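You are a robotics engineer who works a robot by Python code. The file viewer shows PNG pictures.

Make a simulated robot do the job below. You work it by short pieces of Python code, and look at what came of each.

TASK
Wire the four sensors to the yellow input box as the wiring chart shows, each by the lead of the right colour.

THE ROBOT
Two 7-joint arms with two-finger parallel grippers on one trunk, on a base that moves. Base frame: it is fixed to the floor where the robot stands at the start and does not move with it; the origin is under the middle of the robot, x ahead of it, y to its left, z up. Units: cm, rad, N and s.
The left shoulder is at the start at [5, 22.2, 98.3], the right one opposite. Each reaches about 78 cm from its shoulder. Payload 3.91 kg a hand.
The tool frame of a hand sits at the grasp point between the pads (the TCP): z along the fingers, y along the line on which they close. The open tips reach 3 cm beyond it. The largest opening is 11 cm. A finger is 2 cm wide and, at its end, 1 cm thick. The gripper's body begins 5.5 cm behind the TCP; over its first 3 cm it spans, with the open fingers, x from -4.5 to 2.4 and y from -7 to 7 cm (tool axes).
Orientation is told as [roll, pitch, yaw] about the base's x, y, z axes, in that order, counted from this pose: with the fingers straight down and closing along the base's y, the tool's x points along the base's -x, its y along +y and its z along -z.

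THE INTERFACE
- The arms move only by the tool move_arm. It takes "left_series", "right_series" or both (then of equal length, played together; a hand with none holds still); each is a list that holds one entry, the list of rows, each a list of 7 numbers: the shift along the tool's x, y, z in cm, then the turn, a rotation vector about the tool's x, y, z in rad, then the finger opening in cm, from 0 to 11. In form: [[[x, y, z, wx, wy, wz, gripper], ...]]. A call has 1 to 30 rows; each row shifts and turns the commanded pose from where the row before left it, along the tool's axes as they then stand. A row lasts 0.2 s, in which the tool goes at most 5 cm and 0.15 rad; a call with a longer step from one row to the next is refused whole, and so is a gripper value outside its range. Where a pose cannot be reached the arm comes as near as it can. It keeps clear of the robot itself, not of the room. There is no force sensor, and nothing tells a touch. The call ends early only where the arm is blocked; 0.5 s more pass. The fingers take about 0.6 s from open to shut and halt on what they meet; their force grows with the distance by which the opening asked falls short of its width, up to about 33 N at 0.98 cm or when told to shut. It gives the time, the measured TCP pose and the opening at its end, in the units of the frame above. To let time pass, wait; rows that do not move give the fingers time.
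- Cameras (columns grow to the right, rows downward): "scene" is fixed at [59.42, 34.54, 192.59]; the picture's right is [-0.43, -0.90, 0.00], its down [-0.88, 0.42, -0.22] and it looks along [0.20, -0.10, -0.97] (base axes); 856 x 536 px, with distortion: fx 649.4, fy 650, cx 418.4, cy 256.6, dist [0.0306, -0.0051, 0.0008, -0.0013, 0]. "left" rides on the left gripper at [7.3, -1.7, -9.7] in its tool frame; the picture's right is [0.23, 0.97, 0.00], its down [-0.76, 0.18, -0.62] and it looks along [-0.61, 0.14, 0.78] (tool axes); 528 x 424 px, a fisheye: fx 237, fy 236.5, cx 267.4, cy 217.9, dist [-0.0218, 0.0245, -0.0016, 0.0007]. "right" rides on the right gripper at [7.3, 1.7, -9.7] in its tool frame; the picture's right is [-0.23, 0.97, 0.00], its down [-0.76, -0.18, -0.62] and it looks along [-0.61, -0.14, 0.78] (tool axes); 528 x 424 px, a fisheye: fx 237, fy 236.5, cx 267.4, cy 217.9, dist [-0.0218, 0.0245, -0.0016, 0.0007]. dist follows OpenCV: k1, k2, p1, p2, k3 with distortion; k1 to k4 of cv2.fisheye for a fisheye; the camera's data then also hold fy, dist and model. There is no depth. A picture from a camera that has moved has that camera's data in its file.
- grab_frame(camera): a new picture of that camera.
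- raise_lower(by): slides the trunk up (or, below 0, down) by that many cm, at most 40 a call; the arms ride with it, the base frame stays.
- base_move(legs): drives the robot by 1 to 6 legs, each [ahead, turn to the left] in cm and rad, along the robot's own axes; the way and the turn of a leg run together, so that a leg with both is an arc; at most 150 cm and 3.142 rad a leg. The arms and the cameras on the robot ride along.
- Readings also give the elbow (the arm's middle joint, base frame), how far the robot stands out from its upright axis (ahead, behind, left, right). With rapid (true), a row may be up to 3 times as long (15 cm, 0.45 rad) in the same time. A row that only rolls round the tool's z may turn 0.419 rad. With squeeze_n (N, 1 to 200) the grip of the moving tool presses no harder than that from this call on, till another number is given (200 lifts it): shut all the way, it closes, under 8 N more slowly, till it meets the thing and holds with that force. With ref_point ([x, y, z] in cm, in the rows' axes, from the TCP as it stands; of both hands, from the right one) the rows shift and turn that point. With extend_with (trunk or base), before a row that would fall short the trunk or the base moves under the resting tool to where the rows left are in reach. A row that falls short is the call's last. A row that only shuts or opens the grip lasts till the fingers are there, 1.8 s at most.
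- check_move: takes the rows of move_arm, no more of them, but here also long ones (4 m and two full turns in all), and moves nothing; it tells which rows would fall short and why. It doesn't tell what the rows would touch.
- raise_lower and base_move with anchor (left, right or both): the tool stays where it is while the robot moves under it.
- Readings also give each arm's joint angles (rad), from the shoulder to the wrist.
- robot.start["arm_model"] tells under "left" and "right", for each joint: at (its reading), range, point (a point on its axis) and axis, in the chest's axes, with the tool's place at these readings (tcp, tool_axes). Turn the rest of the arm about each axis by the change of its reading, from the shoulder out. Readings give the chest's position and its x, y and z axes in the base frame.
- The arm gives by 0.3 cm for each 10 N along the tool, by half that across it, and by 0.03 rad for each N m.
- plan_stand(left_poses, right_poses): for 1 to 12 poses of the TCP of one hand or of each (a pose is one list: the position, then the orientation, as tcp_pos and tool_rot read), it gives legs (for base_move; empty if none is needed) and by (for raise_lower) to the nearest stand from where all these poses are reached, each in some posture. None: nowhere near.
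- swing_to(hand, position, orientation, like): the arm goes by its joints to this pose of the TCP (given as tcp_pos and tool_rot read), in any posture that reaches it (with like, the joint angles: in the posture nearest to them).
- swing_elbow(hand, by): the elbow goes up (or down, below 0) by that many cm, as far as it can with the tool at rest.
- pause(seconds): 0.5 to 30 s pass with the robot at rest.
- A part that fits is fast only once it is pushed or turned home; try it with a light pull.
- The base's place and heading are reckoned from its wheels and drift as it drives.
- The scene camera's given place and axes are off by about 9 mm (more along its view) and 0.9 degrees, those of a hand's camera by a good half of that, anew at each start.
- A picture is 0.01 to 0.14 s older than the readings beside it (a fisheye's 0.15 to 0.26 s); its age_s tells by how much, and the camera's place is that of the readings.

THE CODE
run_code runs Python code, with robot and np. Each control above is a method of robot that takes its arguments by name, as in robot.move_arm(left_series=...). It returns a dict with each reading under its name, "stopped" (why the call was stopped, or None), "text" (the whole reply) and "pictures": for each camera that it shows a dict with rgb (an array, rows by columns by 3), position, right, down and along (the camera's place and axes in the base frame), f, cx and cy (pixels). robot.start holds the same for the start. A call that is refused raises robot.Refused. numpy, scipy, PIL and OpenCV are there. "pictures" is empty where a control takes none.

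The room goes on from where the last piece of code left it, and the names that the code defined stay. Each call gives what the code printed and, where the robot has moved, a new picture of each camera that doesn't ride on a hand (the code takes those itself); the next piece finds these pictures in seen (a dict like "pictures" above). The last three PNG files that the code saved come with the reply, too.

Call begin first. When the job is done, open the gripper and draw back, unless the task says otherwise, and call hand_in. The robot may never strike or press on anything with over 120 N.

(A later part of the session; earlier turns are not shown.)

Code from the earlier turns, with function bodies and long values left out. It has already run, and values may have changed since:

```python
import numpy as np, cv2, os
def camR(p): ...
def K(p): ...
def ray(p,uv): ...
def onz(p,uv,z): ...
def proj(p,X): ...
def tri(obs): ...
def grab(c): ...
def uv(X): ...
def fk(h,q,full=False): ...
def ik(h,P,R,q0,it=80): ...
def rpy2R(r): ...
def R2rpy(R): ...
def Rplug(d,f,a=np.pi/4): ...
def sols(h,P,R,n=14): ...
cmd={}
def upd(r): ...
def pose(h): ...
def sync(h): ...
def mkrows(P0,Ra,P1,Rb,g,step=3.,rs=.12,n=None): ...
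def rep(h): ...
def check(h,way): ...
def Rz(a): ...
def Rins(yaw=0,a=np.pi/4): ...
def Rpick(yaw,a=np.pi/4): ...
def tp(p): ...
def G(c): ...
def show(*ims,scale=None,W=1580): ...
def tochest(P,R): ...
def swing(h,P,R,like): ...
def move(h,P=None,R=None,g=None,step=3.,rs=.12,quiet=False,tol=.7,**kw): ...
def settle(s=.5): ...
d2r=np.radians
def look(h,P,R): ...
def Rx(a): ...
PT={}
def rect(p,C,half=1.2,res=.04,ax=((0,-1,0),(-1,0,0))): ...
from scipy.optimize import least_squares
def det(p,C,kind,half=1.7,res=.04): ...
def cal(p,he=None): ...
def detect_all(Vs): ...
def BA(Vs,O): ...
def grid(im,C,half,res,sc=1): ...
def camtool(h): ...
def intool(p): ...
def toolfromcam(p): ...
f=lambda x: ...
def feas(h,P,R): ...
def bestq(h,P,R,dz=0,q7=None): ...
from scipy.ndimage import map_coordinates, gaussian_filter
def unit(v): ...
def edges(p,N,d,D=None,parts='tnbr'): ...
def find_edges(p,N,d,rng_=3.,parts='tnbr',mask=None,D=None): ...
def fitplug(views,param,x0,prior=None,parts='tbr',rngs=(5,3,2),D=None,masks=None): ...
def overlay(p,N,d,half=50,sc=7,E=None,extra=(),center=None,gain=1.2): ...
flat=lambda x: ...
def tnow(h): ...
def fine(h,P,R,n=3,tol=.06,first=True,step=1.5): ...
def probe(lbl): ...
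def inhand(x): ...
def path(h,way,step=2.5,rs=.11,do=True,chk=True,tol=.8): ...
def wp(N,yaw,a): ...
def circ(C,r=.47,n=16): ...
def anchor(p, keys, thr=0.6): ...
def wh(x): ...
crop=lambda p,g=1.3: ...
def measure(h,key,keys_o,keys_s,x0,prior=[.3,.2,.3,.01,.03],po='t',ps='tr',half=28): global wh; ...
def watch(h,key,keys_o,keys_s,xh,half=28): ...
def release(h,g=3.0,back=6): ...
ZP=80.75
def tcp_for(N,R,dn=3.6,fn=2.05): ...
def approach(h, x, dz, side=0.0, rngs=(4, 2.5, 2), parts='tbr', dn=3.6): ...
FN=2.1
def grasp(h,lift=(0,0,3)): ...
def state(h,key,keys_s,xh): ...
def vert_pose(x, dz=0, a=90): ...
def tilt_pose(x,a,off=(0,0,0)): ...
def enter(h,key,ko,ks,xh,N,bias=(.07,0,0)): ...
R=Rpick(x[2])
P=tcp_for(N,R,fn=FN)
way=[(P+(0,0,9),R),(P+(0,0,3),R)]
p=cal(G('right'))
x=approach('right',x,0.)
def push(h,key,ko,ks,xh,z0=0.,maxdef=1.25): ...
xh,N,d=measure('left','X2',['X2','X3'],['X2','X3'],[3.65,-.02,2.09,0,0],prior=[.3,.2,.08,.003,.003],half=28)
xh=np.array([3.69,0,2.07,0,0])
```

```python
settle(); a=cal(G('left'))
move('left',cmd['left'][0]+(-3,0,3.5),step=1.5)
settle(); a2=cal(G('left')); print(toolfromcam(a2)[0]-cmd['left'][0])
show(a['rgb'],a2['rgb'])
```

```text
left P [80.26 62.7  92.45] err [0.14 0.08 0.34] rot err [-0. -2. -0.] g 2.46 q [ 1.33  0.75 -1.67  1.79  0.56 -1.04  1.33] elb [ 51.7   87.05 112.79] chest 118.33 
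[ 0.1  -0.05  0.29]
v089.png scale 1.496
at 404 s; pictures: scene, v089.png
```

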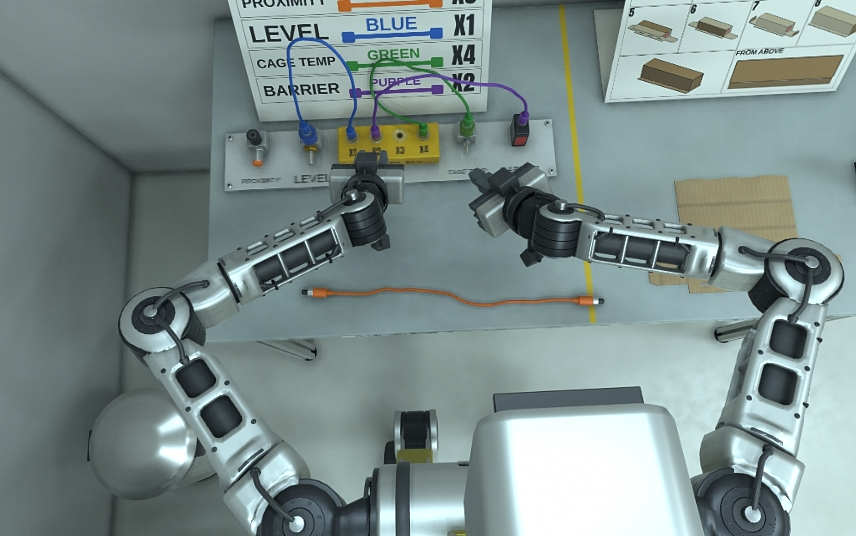

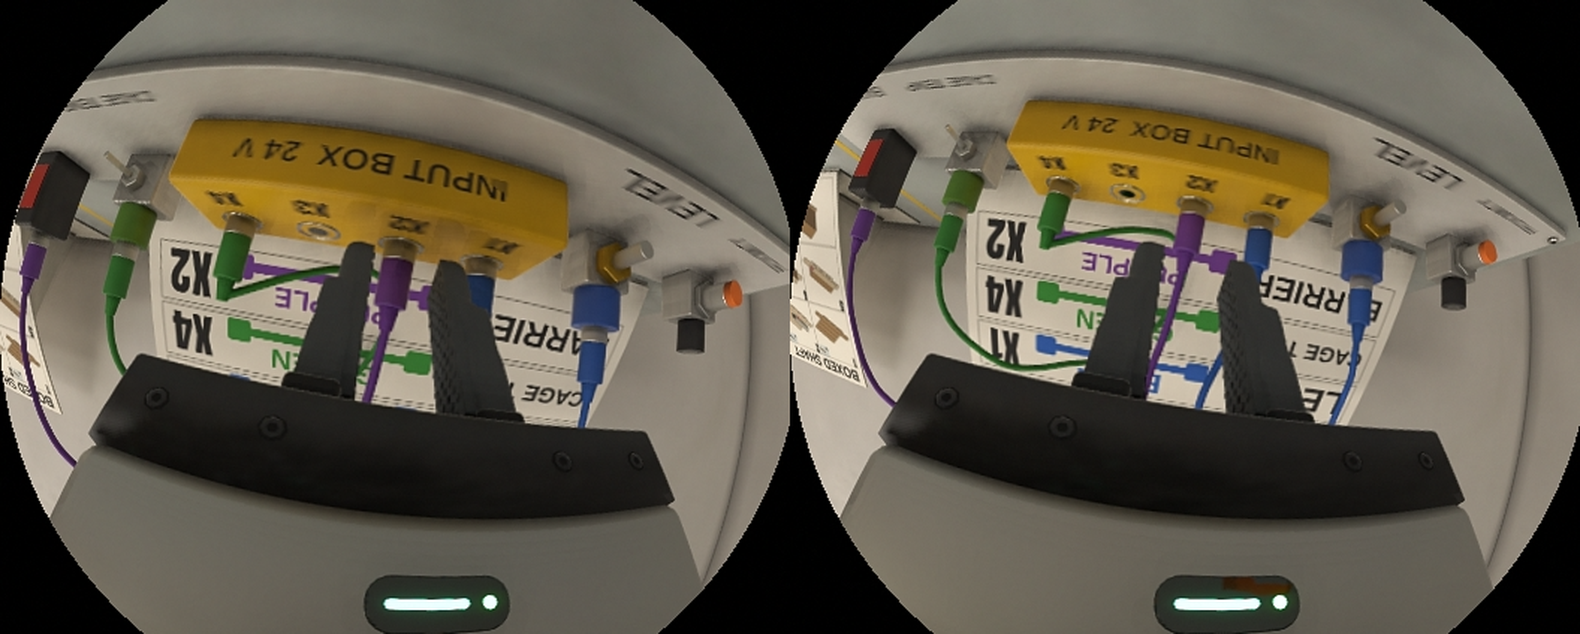

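```python
cmd['left']=(cmd['left'][0]+(.1,0,.3),cmd['left'][1])
path('right',[((66,20,103),Rins(.5,d2r(70)))])
path('left',[((66,74,101),Rins(-.4,d2r(70)))]); move('left',g=3.0,quiet=True)
for yw in(.2,.35,.5): print('X3 right',yw,bestq('right',tcp_for(PT['X3'],Rins(yw)),Rins(yw)))
print(bestq('right',tcp_for((57.7,25.1,ZP),Rpick(-1.64)),Rpick(-1.64)))
print(bestq('right',*wp((76,64,93),.7,42)))
x=np.array([61.25,75.1,1.5]); N,d=flat(x); R=Rpick(x[2]); P=tcp_for(N,R,fn=FN)
way=[((63,72,97),Rins(-.9,d2r(95))),(P+(0,0,9),R),(P+(0,0,3),R)]
path('left',way+[(P,R)],do=False)
path('left',way); settle()
p=cal(G('left')); x=fitplug([p],flat,x,rngs=(8,4,2)); print(x,toolfromcam(p)[0]-cmd['left'][0])
show(overlay(p,*flat(x),E=fitplug.E[0],half=70,sc=5),p['rgb'],scale=1)
```

```text
right P [ 65.94  20.09 103.07] err [-0.06  0.09  0.07] rot err [-1. -4.  4.] g 0.01 q [ 1.68  1.25 -1.63  2.13  1.49 -1.26  0.39] elb [ 39.98  -3.93 120.18] chest 119.17 
left P [ 66.    74.09 101.04] err [-0.    0.09  0.04] rot err [-6. -2. -9.] g 2.46 q [ 1.6   1.31 -1.58  2.13  1.44 -1.26  0.44] elb [ 38.91  96.52 118.88] chest 118.35 
X3 right 0.2 (np.float64(0.15298023675724198), array([ 1.2 , -0.25, -1.56,  0.7 ,  0.56, -0.87,  1.1 ]), array([ 31.4 , -12.96, -10.34]))
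X3 right 0.35 (np.float64(0.2313489715515788), array([ 1.19, -0.17, -1.54,  0.78,  0.62, -0.79,  0.93]), array([ 31.97, -15.21, -10.64]))
X3 right 0.5 (np.float64(0.2880470380217308), array([ 1.22, -0.11, -1.58,  0.81,  0.78, -0.69,  0.74]), array([ 32.52, -16.86, -10.18]))
(np.float64(0.3147387810487319), array([ 1.47,  0.19, -2.24,  1.72,  1.43, -1.69,  0.11]), array([ 34.24, -26.38,  -4.12]))
(np.float64(0.4189871902750321), array([ 1.3 ,  0.02, -1.56,  1.46,  0.65, -0.97,  0.96]), array([ 33.74, -20.74,  -7.85]))
ok
left P [61.06 71.77 85.89] err [0.07 0.26 0.04] rot err [-2.  0. -7.] g 3.03 q [ 1.48  0.53 -2.17  1.87  1.13 -1.77 -0.16] elb [ 55.39  81.9  115.69] chest 119.1 
fit n [41] med 0.31
[61.34 75.16  1.5 ] [0.15 0.17 0.08]
v090.png scale 1
at 414 s; pictures: scene, v090.png
```

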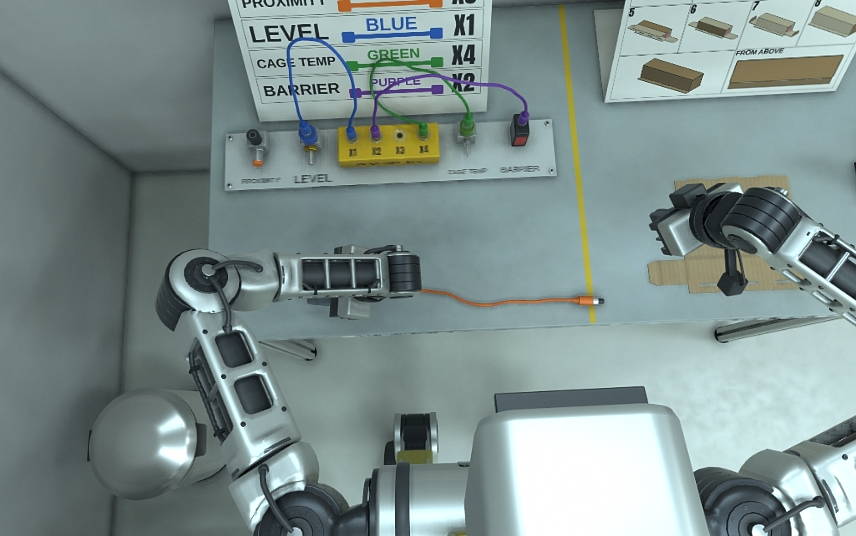

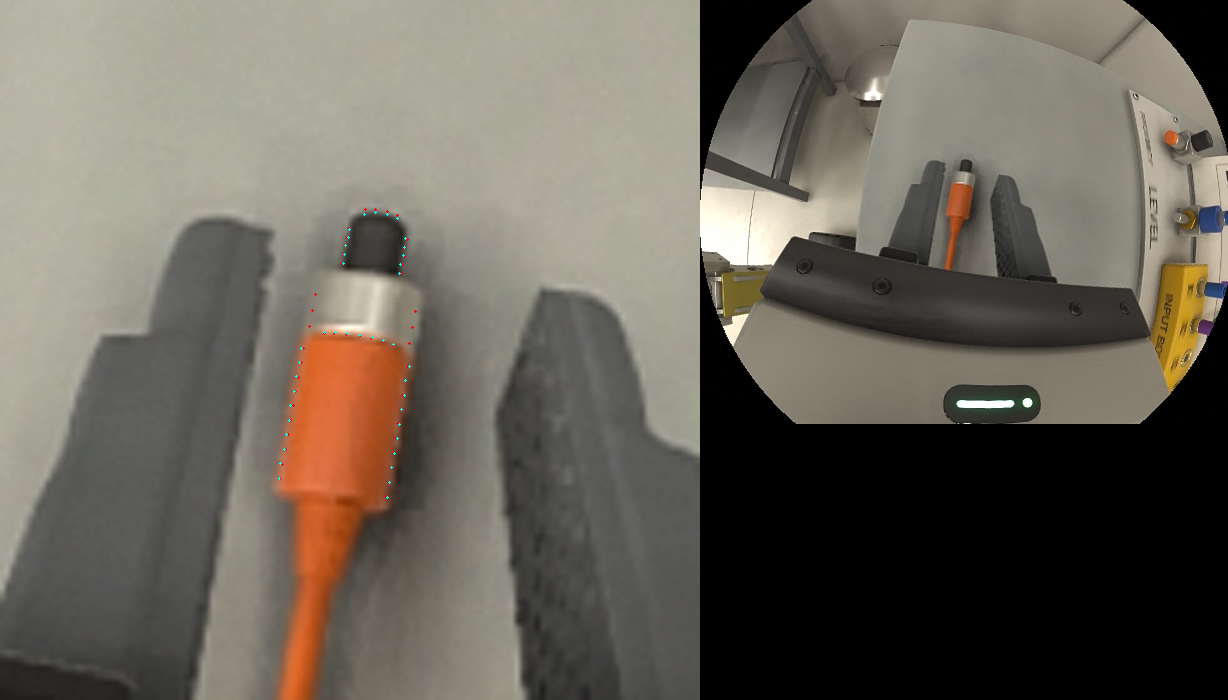

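```python
x=approach('left',x,1.3)
x=approach('left',x,0.)
xhL=grasp('left',lift=(0,-.3,2.5))
path('left',[wp((62,74.2,83.8),-1.62,115),wp((62.5,72.6,83.5),-1.55,80)])
sc=cal(G('scene'))
path('right',[((60,24,98),Rins(1.0,d2r(100)))]); move('right',g=3.0,quiet=True)
settle(); b=cal(G('right')); x=fitplug([b],flat,[57.7,25.1,-1.64],rngs=(8,4,2)); print(x)
show(overlay(b,*flat(x),E=fitplug.E[0],half=70,sc=5),b['rgb'],scale=1)
```

```text
fit n [41] med 0.3
plug [61.33 75.16  1.5 ] shift [-0.05 -0.12 -1.79] tool-cmd [0.14 0.18 0.09]
fit n [41] med 0.3
plug [61.28 75.16  1.5 ] shift [ 0.18  0.1  -1.14] tool-cmd [-0.09  0.07 -0.07]
z cam 82.93962411932465 read 82.85 cmd 82.9190122754789
z cam 82.93960909016218 read 82.85 g 1.42
left P [61.05 71.24 85.62] err [-0.08  0.05  0.2 ] rot err [ -4.  -0. -11.] g 1.42 q [ 1.47  0.53 -2.15  1.87  1.13 -1.78 -0.16] elb [ 55.72  81.59 114.82] chest 118.45 
fit n [21] med 0.16
[ 3.58 -0.05  2.06 -0.    0.  ]
v091.png scale 1
left P [62.3  72.14 87.59] err [-0.21 -0.08 -0.03] rot err [-4.  1. -3.] g 1.42 q [ 1.49  1.15 -1.89  1.96  1.51 -1.08 -0.75] elb [ 43.25  94.43 116.51] chest 118.44 
right P [60.12 24.01 98.02] err [0.12 0.01 0.02] rot err [-0. -3.  2.] g 0.01 q [ 1.6   0.92 -1.67  2.08  1.57 -1.67  0.16] elb [ 48.52   1.04 118.96] chest 118.44 
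fit n [17] med 0.39
[58.   24.45 -1.69]
v092.png scale 1
at 426 s; pictures: scene, v091.png, v092.png
```

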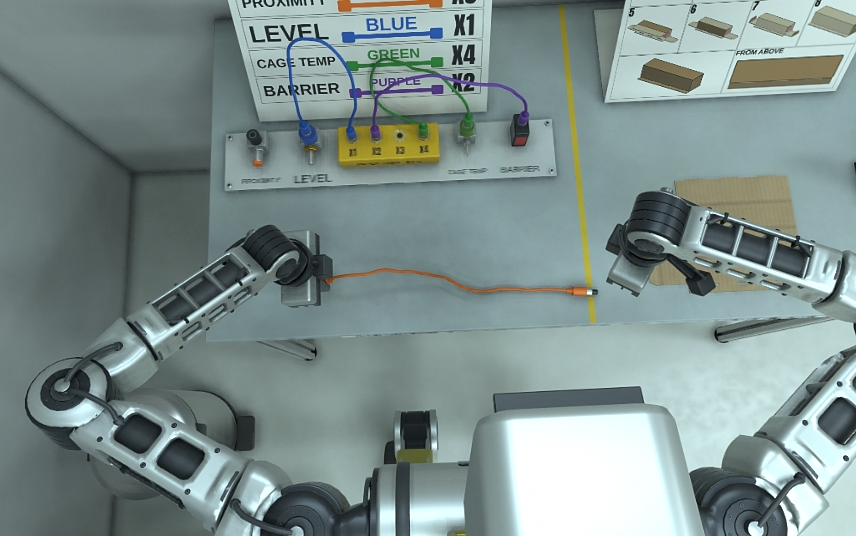

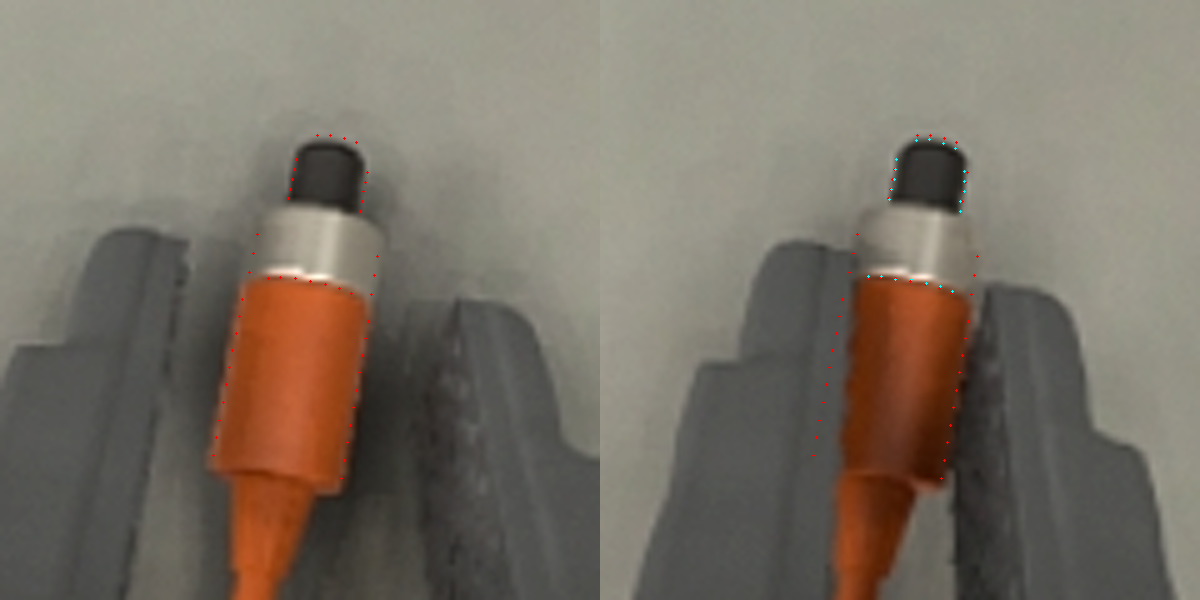

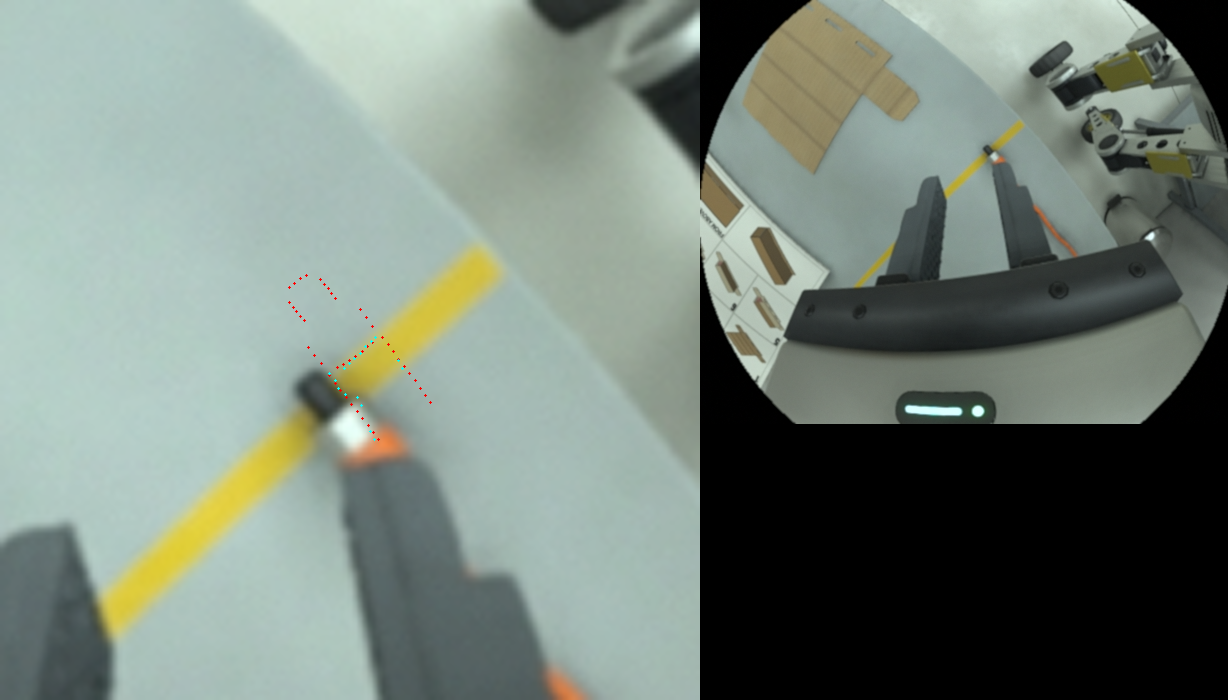

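```python
A_,B_=onz(sc,(598,292.3),ZP),onz(sc,(573,291.3),ZP); d=unit(A_-B_); x=np.array([*(A_-1.15*d)[:2],np.arctan2(d[1],d[0])]); print(x)
N,d=flat(x); R=Rpick(x[2]); P=tcp_for(N,R,fn=FN)
way=[(P+(0,0,9),R),(P+(0,0,3),R)]
path('right',way+[(P,R)],do=False)
path('right',way); settle()
p=cal(G('right')); x=fitplug([p],flat,x,rngs=(8,4,2)); print(x,toolfromcam(p)[0]-cmd['right'][0])
show(overlay(p,*flat(x),E=fitplug.E[0],half=70,sc=5),p['rgb'],scale=1)
```

```text
[59.19 26.08 -1.65]
ok
right P [59.81 29.67 85.89] err [ 0.33 -0.    0.04] rot err [-4.  0. -6.] g 3.01 q [ 1.51  0.19 -2.17  1.69  1.48 -1.76  0.06] elb [ 58.47  19.59 115.69] chest 118.62 
fit n [41] med 0.11
[59.38 26.28 -1.66] [ 0.18  0.23 -0.16]
v093.png scale 1
at 429 s; pictures: scene, v093.png
```

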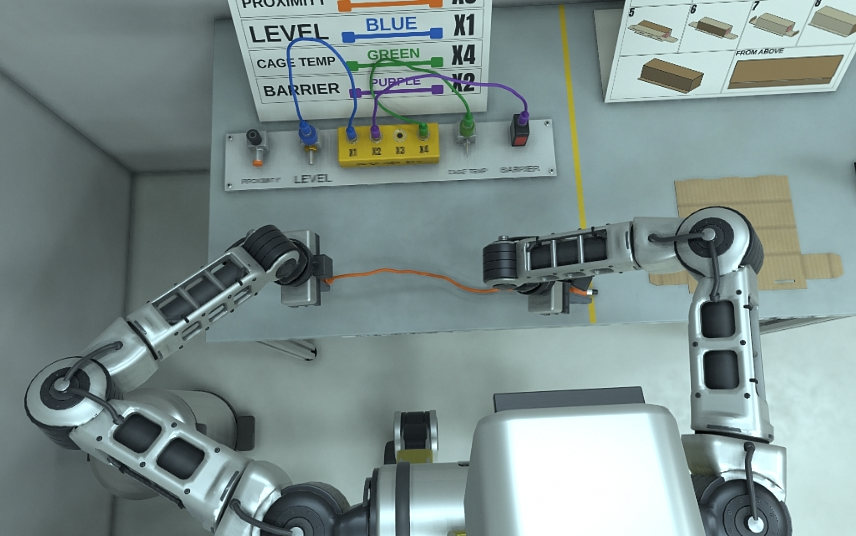

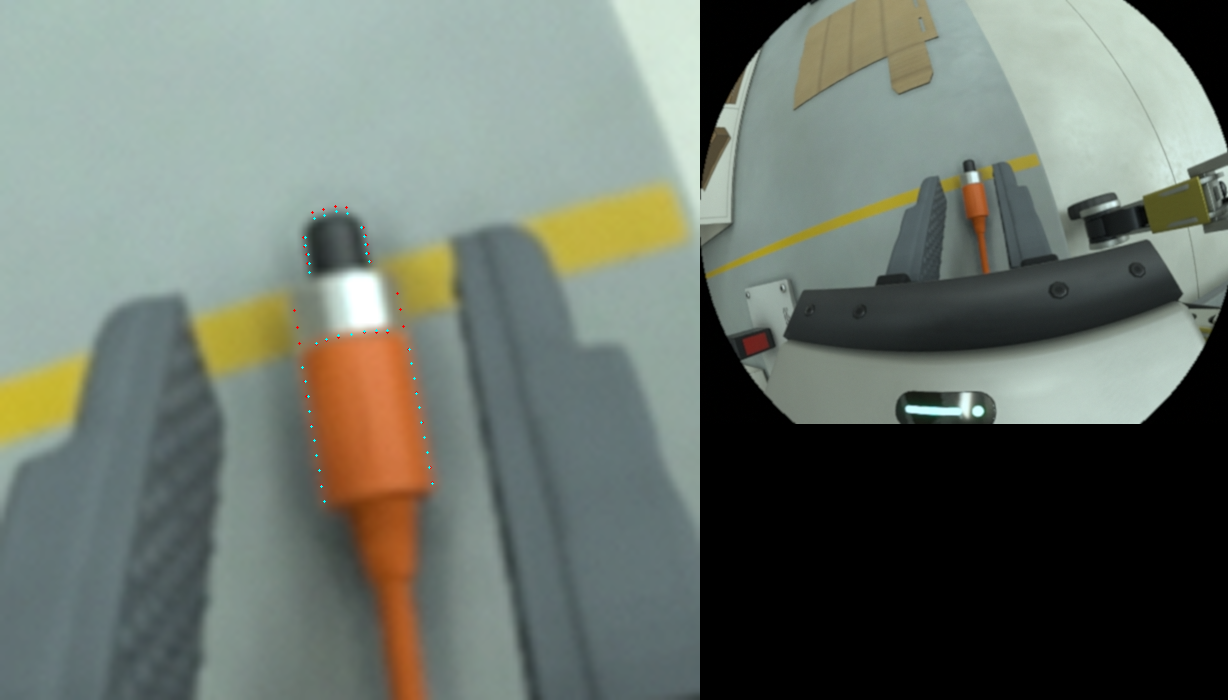

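```python
x=approach('right',x,1.3)
x=approach('right',x,0.)
xhR=grasp('right',lift=(0,1.2,2.5))
path('right',[wp((60.5,30,84),1.48,115),wp((62,35,86),1.4,80),wp((65,42,89),1.1,62)])
path('left',[wp((65,73,87),-1.25,68),wp((69,75,90),-.8,52)])
path('right',[wp((72,55,92),.7,45)])
S=PT['prox']
path('left',[wp((79,81,92),-.25,45),wp(S+(-3,0,5),0,45),wp(S+(0,0,4),0,45),wp(S+(0,0,2.3),0,45)])
path('right',[wp((76,66,92),.65,42)])
settle()
xh,N,d=measure('left','prox',['X3'],['prox'],[3.6,-.02,2.13,0,0],prior=[.3,.2,.08,.003,.003],half=28)
show(measure.v[0]['rgb'],measure.v[1]['rgb'])
```

```text
fit n [41] med 0.11
plug [59.38 26.28 -1.66] shift [ 0.02 -0.03 -1.63] tool-cmd [ 0.18  0.22 -0.07]
fit n [41] med 0.2
plug [59.5  26.09 -1.66] shift [ 0.13 -0.08 -1.45] tool-cmd [0.16 0.12 0.08]
z cam 82.76457367672762 read 82.85 cmd 82.77018549316789
z cam 82.81843382527514 read 82.85 g 1.42
right P [59.86 30.72 85.27] err [ 0.22 -0.04 -0.  ] rot err [-4. -0. -1.] g 1.42 q [ 1.49  0.16 -2.16  1.65  1.47 -1.77  0.06] elb [ 58.36  20.26 115.15] chest 118.61 
fit n [21] med 0.28
[ 3.56  0.03  2.06 -0.    0.  ]
v094.png scale 1
right P [64.86 41.13 93.06] err [ 0.27 -0.06  0.02] rot err [-1. -5. -1.] g 1.42 q [ 1.48  0.7  -1.77  2.04  1.24 -0.91  0.33] elb [ 52.76   5.86 115.83] chest 118.36 
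left P [67.81 76.2  93.94] err [-0.08  0.05  0.12] rot err [-6.  5. -1.] g 1.42 q [ 1.44  1.44 -1.76  1.96  1.7  -0.65 -0.41] elb [ 35.23  97.41 117.66] chest 118.36 
right P [70.8  53.61 95.4 ] err [ 0.37 -0.07 -0.2 ] rot err [ 1. -0. -5.] g 1.42 q [ 1.32  0.31 -1.63  1.82  0.65 -1.01  1.04] elb [ 57.37  16.4  111.42] chest 118.46 
left P [86.4  83.85 92.39] err [0.03 0.02 0.18] rot err [-1.  0. -4.] g 1.42 q [ 1.4   0.99 -1.75  1.35  1.03 -0.55  0.72] elb [ 47.16  92.02 115.08] chest 118.5 
right P [74.65 64.38 95.42] err [ 0.43 -0.26 -0.07] rot err [-1. -1. -0.] g 1.42 q [ 1.3  -0.07 -1.6   1.35  0.61 -0.96  1.03] elb [ 57.6   27.93 110.36] chest 118.47 
    X3 score 0.98 dpx [1.52 0.73]
   shift [-0.04 -0.15 -0.07]
    prox score 0.92 dpx [ 1.63 -0.9 ]
   shift [ 0.05 -0.09  0.07]
fit n [14, 21] med 0.25
inhand [3.7  0.01 2.4  0.   0.  ] N-S [0.49 0.06 2.34] tip-S [0.49 0.06 1.19] d [-0.  0. -1.] tool-cmd [0.14 0.05 0.14]
v095.png scale 1
v096.png scale 1.496
at 448 s; pictures: scene, v094.png, v095.png, v096.png
```

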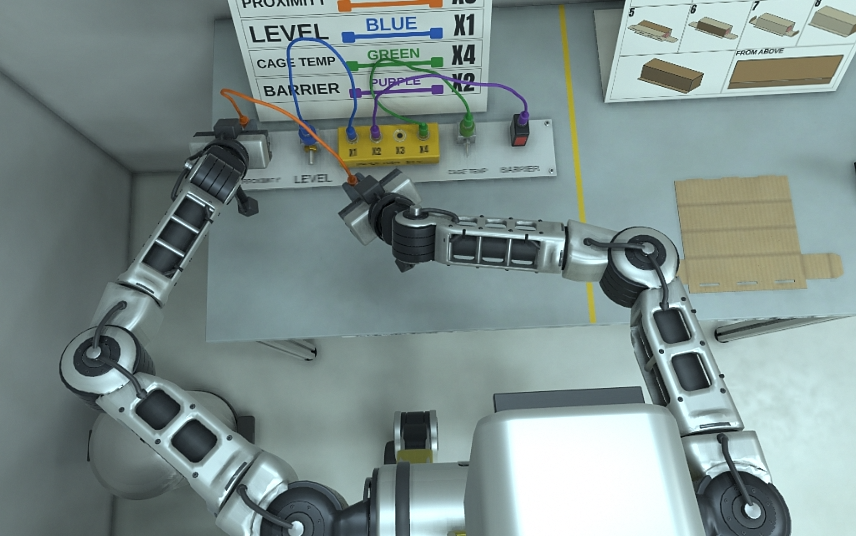

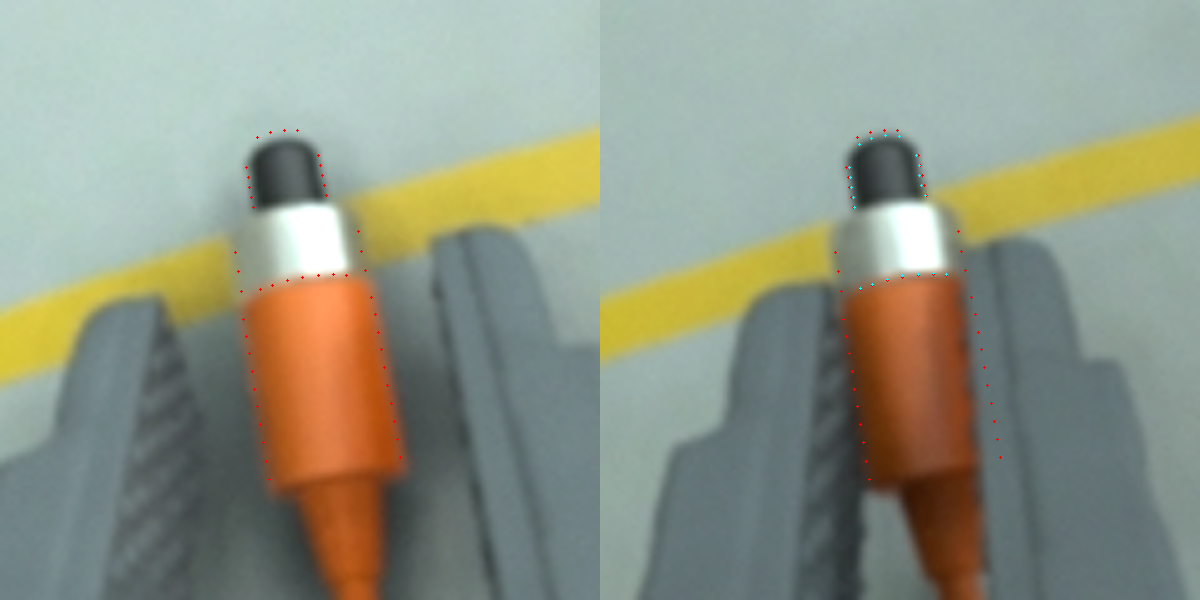

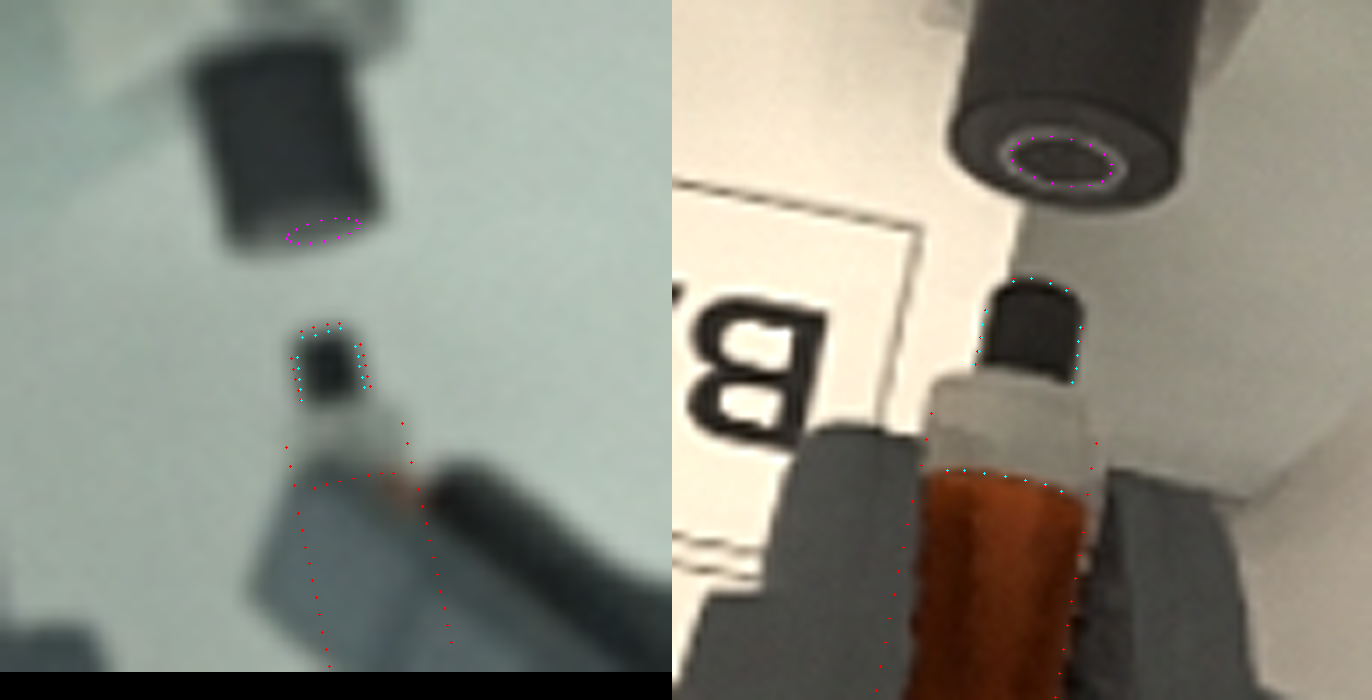

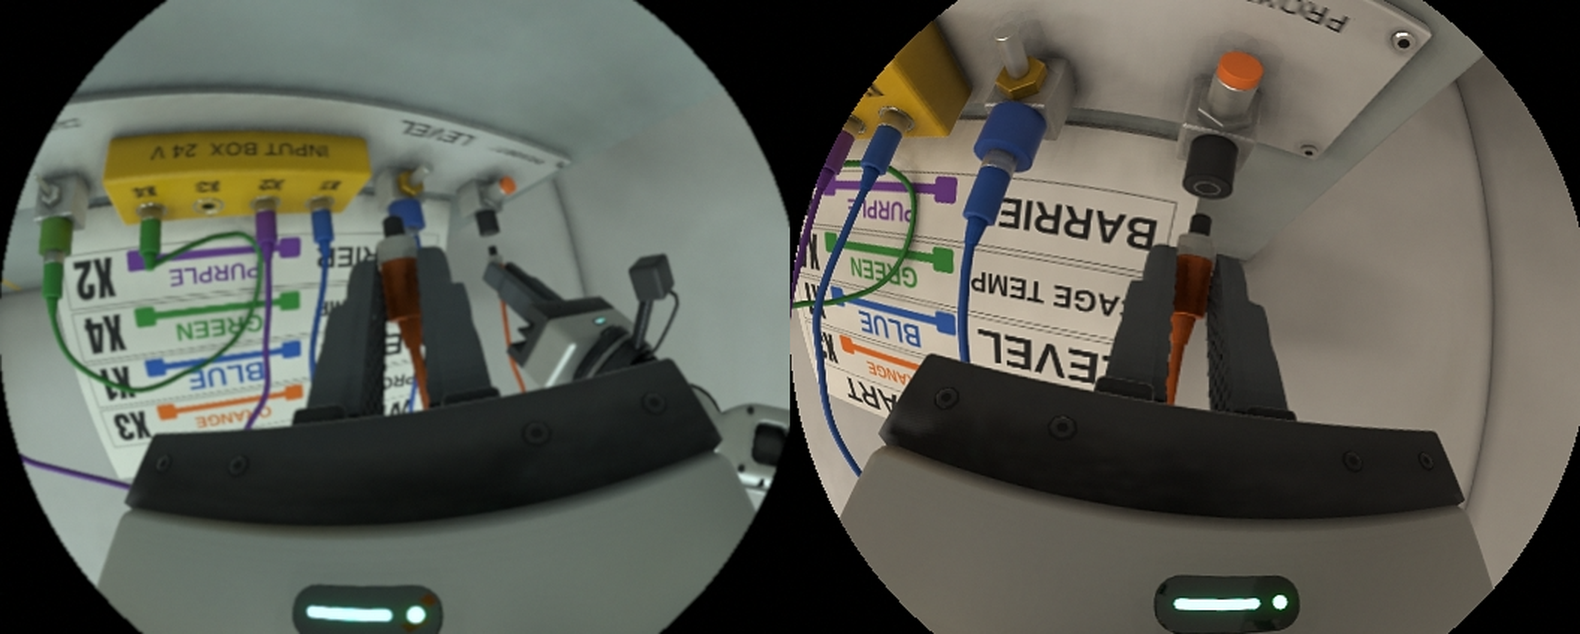

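```python
a2=measure.v[0]
# centre line of the black sensor cap from its two silhouette edges
def capcentre(p,S,dzs=(-.4,-.7,-1.0)):
    g=gaussian_filter(p['rgb'].astype(float).mean(2),.5); offs=[]
    for dz in dzs:
        c=proj(p,S+(0,0,dz)); t=proj(p,S+(0,0,dz+.1))-c; t/=np.linalg.norm(t); n=np.array([t[1],-t[0]]); n*=np.sign(n[0])
        ts=np.arange(-13,13,.05); xy=c+ts[:,None]*n; v=map_coordinates(g,[xy[:,1],xy[:,0]],order=1); gr=np.gradient(gaussian_filter(v,6))
        offs.append((ts[gr.argmin()]+ts[gr.argmax()])/2)
    return np.mean(offs),n,offs
o,n,offs=capcentre(a2,S); print(offs)
MAN={('right','prox'):proj(a2,S)+o*n}
def anchor(p,keys,thr=.6):
    obs=[]
    for k in keys:
        if (p['cam'],k) in MAN: u,c=MAN[p['cam'],k],1
        else: u,c=det(p,PT[k],'ring' if k in('prox','barr') else 'disc',half=1.15)
        if u is not None: print('   ',k,'score %.2f'%c,'dpx',u-proj(p,PT[k]))
        if u is not None and c>thr: obs.append((k,u))
    def mk(t): q=dict(p); q['position']=p['position']+t; return q
    if not obs: return p
    s=least_squares(lambda t:np.r_[np.ravel([(proj(mk(t),PT[k])-u)*(1 if k==keys[0] else .5) for k,u in obs]),t/.1*.25],np.zeros(3))
    print('   shift',s.x); return mk(s.x)
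xh,N,d=measure('left','prox',['prox'],['prox'],[3.6,-.02,2.13,0,0],prior=[.3,.2,.08,.003,.003],half=28)
```

```text
[np.float64(-1.2249999999998327), np.float64(-1.3749999999998348), np.float64(-1.099999999999831)]
    prox score 1.00 dpx [-0.53  0.88]
   shift [-0.09  0.05 -0.09]
    prox score 0.92 dpx [ 1.63 -0.9 ]
   shift [ 0.05 -0.09  0.07]
fit n [14, 21] med 0.31
inhand [ 3.62 -0.01  2.18  0.    0.  ] N-S [0.26 0.04 2.42] tip-S [0.26 0.04 1.27] d [-0.  0. -1.] tool-cmd [0.14 0.05 0.14]
v097.png scale 1
at 448 s; pictures: v097.png
```

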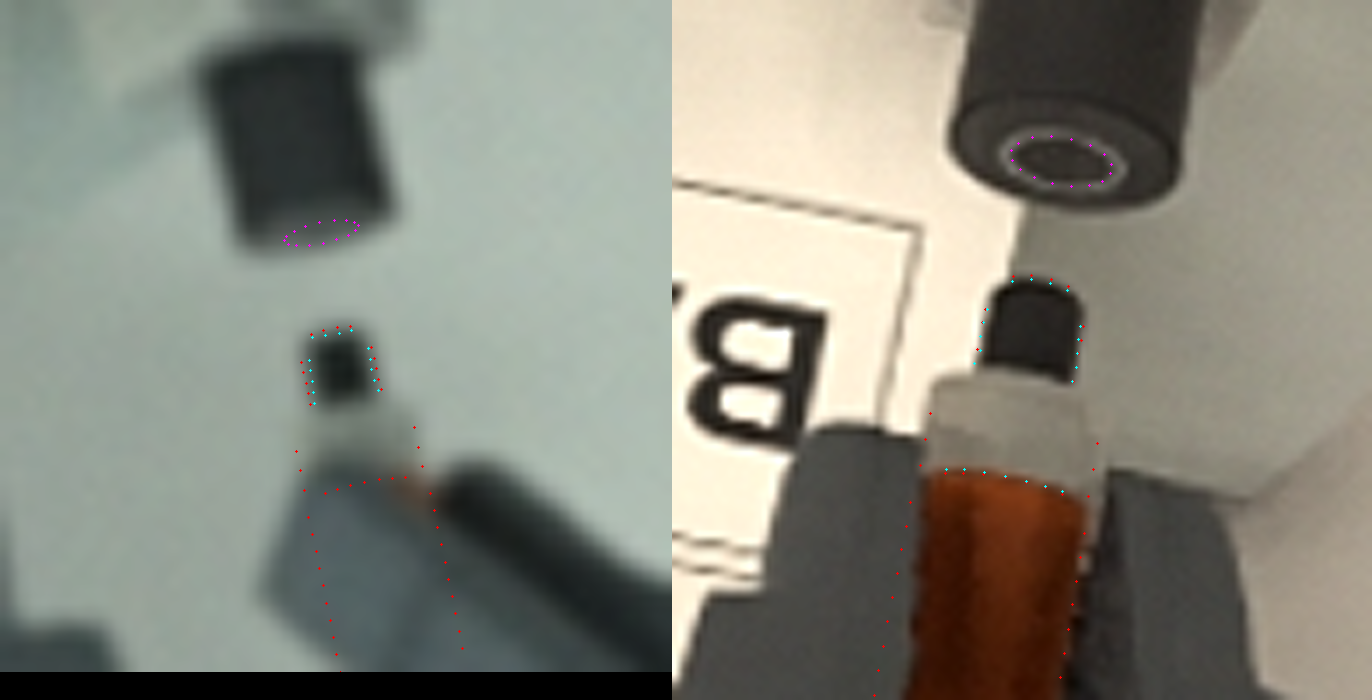

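```python
xh=enter('left','prox',['prox'],['prox'],xh,N)
```

```text
prox score 1.00 dpx [-0.39  0.98]
   shift [-0.08  0.03 -0.11]
    prox score 0.71 dpx [-0.4  -1.13]
   shift [0.02 0.04 0.06]
fit n [14, 21] med 0.32
inhand [ 3.61 -0.01  2.14  0.    0.  ] N-S [0.17 0.08 1.44] tip-S [0.17 0.08 0.29] d [ 0.  0. -1.] tool-cmd [0.28 0.13 0.02]
v098.png scale 1
N-S [-0.01 -0.01  0.85] tool-cmd [0.19 0.11 0.14] read-cmd [ 0.1  -0.03  0.19] rot [ 1. -1.  1.] g 1.42
v099.png scale 1
at 451 s; pictures: scene, v098.png, v099.png
```

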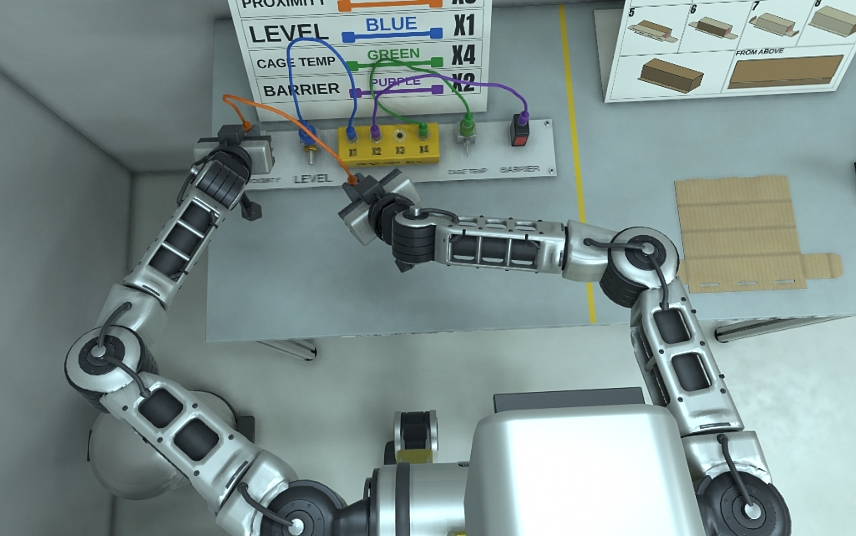

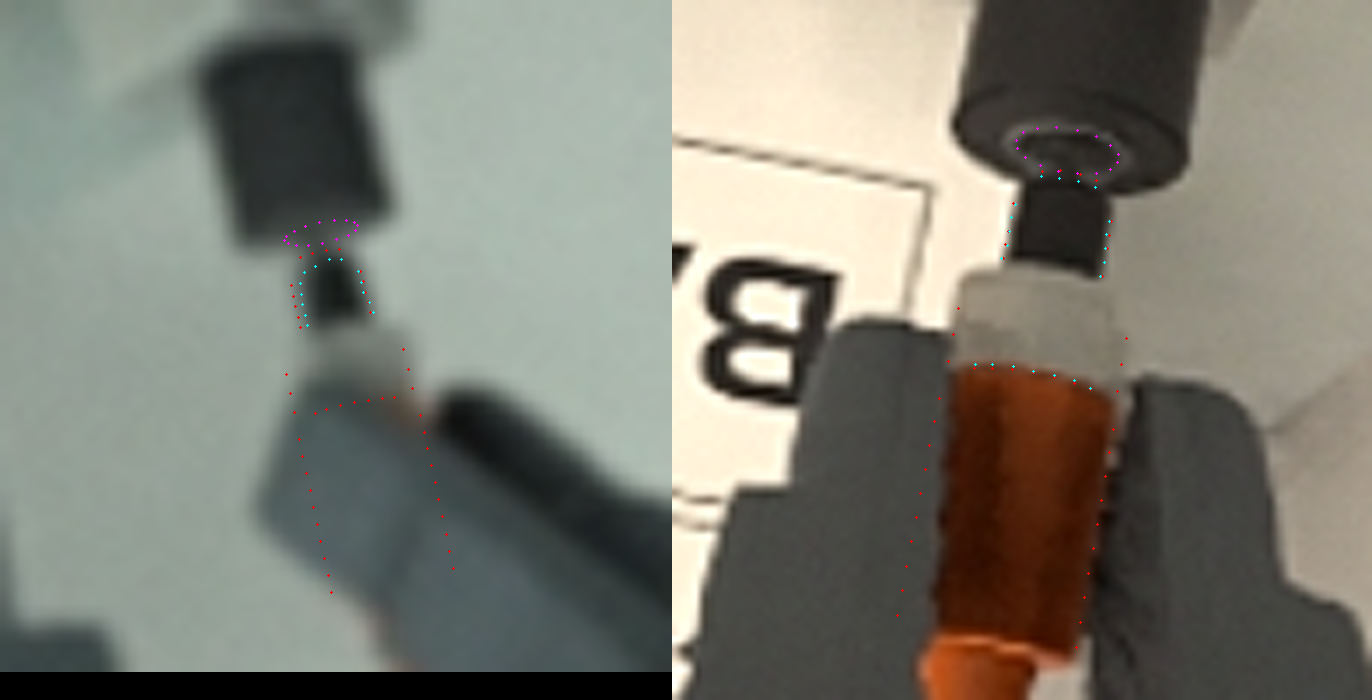

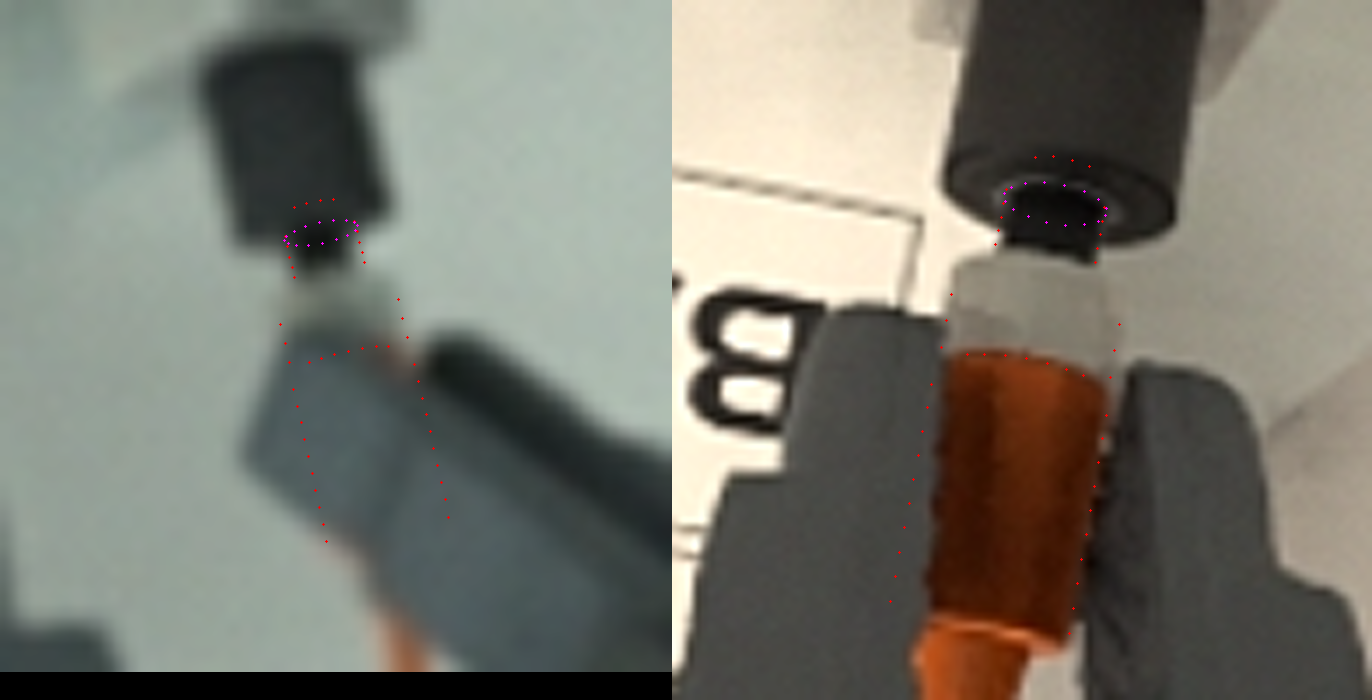

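```python
push('left','prox',['prox'],[],xh,z0=.06)
```

```text
N-S [-0.02  0.01  0.6 ] tool-cmd [0.15 0.13 0.18] read-cmd [0.05 0.12 0.13] g 1.42
  N-S [-0.08 -0.03  0.61] tool-cmd [0.08 0.09 0.49] read-cmd [0.07 0.15 0.38] g 1.42
  N-S [ 0.02 -0.09  0.5 ] tool-cmd [0.17 0.03 0.67] read-cmd [0.05 0.03 0.7 ] g 1.42
  N-S [-0.04 -0.13  0.35] tool-cmd [ 0.11 -0.01  0.82] read-cmd [0.04 0.16 0.85] g 1.42
  N-S [ 0.03  0.03 -0.  ] tool-cmd [0.18 0.16 0.77] read-cmd [-0.01  0.06  0.86] g 1.42
  N-S [-0.06 -0.04 -0.09] tool-cmd [0.08 0.1  0.79] read-cmd [-0.02  0.06  0.96] g 1.42
pull:
N-S [-0.07 -0.14 -0.04] tool-cmd [ 0.14 -0.02 -0.08] read-cmd [0.05 0.05 0.05] rot [ 3.  1. -1.] g 1.42
v100.png scale 1
at 459 s; pictures: scene, v100.png
```

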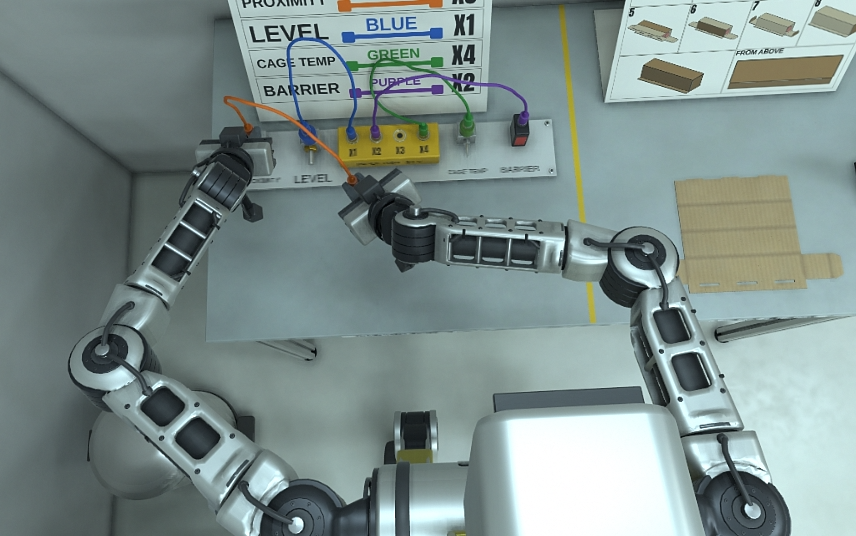

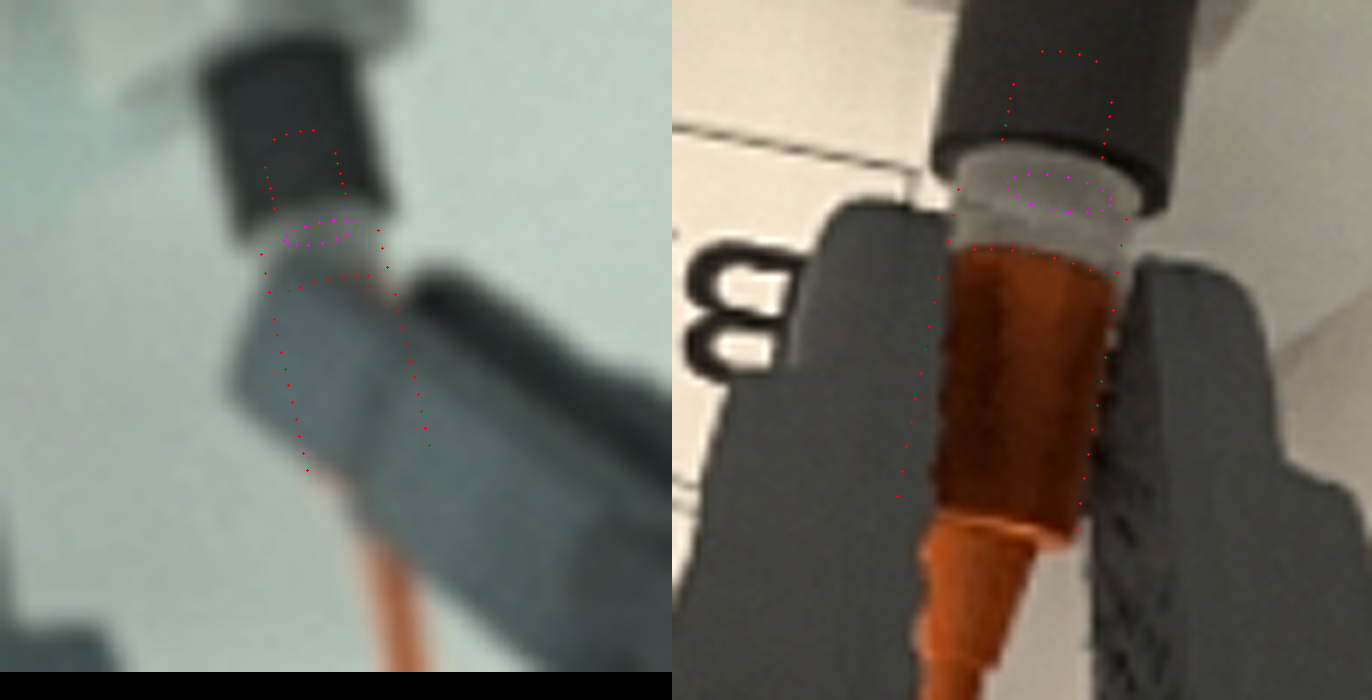

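```python
move('left',cmd['left'][0]+(0,0,.12),quiet=True); settle(); state('left','prox',[],xh)
move('left',cmd['left'][0]+(0,0,-.27),quiet=True)
path('right',[wp((80,59,92),.4,45)])
release('left'); move('left',g=0,quiet=True)
S=PT['X3']
path('right',[wp(S+(-3.5,-1,6),.3,45),wp(S+(0,0,5),.3,45),wp(S+(0,0,2.5),.3,45)])
path('left',[((75,78,96),Rins(-.3,d2r(44))),((76,70.5,94.5),Rins(-.55,d2r(42)))])
settle()
xh,N,d=measure('right','X3',['X3'],['X3'],[3.56,.03,2.05,0,0],prior=[.3,.2,.1,.003,.003],half=28)
show(measure.v[0]['rgb'],measure.v[1]['rgb'])
```

```text
N-S [-0.07 -0.13 -0.04] tool-cmd [ 0.14 -0.02 -0.2 ] read-cmd [ 0.06  0.04 -0.07] g 1.42
right P [78.7  58.   95.68] err [ 0.59 -0.2   0.08] rot err [-4. -6.  0.] g 1.42 q [ 1.31  0.02 -1.57  1.36  0.62 -1.1   1.13] elb [ 58.05  25.22 111.1 ] chest 118.62 
left P [80.13 83.82 93.94] err [ 0.05  0.11 -0.07] rot err [-4.  4. -7.] g 3.04 q [ 1.43  1.2  -1.75  1.68  0.89 -0.63  0.86] elb [ 41.43  95.23 116.24] chest 118.62 
right P [86.29 57.5  90.63] err [ 0.15 -0.06  0.16] rot err [-2.  1. -0.] g 1.42 q [ 1.25 -0.18 -1.55  0.81  0.65 -0.87  0.99] elb [ 56.76  30.78 109.38] chest 118.62 
left P [76.3  70.58 94.17] err [ 0.3   0.08 -0.33] rot err [ 0. -4. -4.] g 0.0 q [ 1.41  1.17 -1.77  1.87  1.1  -0.45  0.4 ] elb [ 42.53  95.05 115.63] chest 118.62 
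    X3 score 0.90 dpx [-1.14  0.73]
   shift [ 0.04  0.11 -0.1 ]
    X3 score 0.96 dpx [3.8  1.08]
   shift [-0.01 -0.22 -0.09]
fit n [14, 19] med 0.4
inhand [ 3.51  0.04  2.   -0.    0.  ] N-S [ 0.25 -0.12  2.67] tip-S [ 0.25 -0.13  1.52] d [-0. -0. -1.] tool-cmd [ 0.32 -0.13  0.09]
v101.png scale 1
v102.png scale 1.496
at 470 s; pictures: scene, v101.png, v102.png
```

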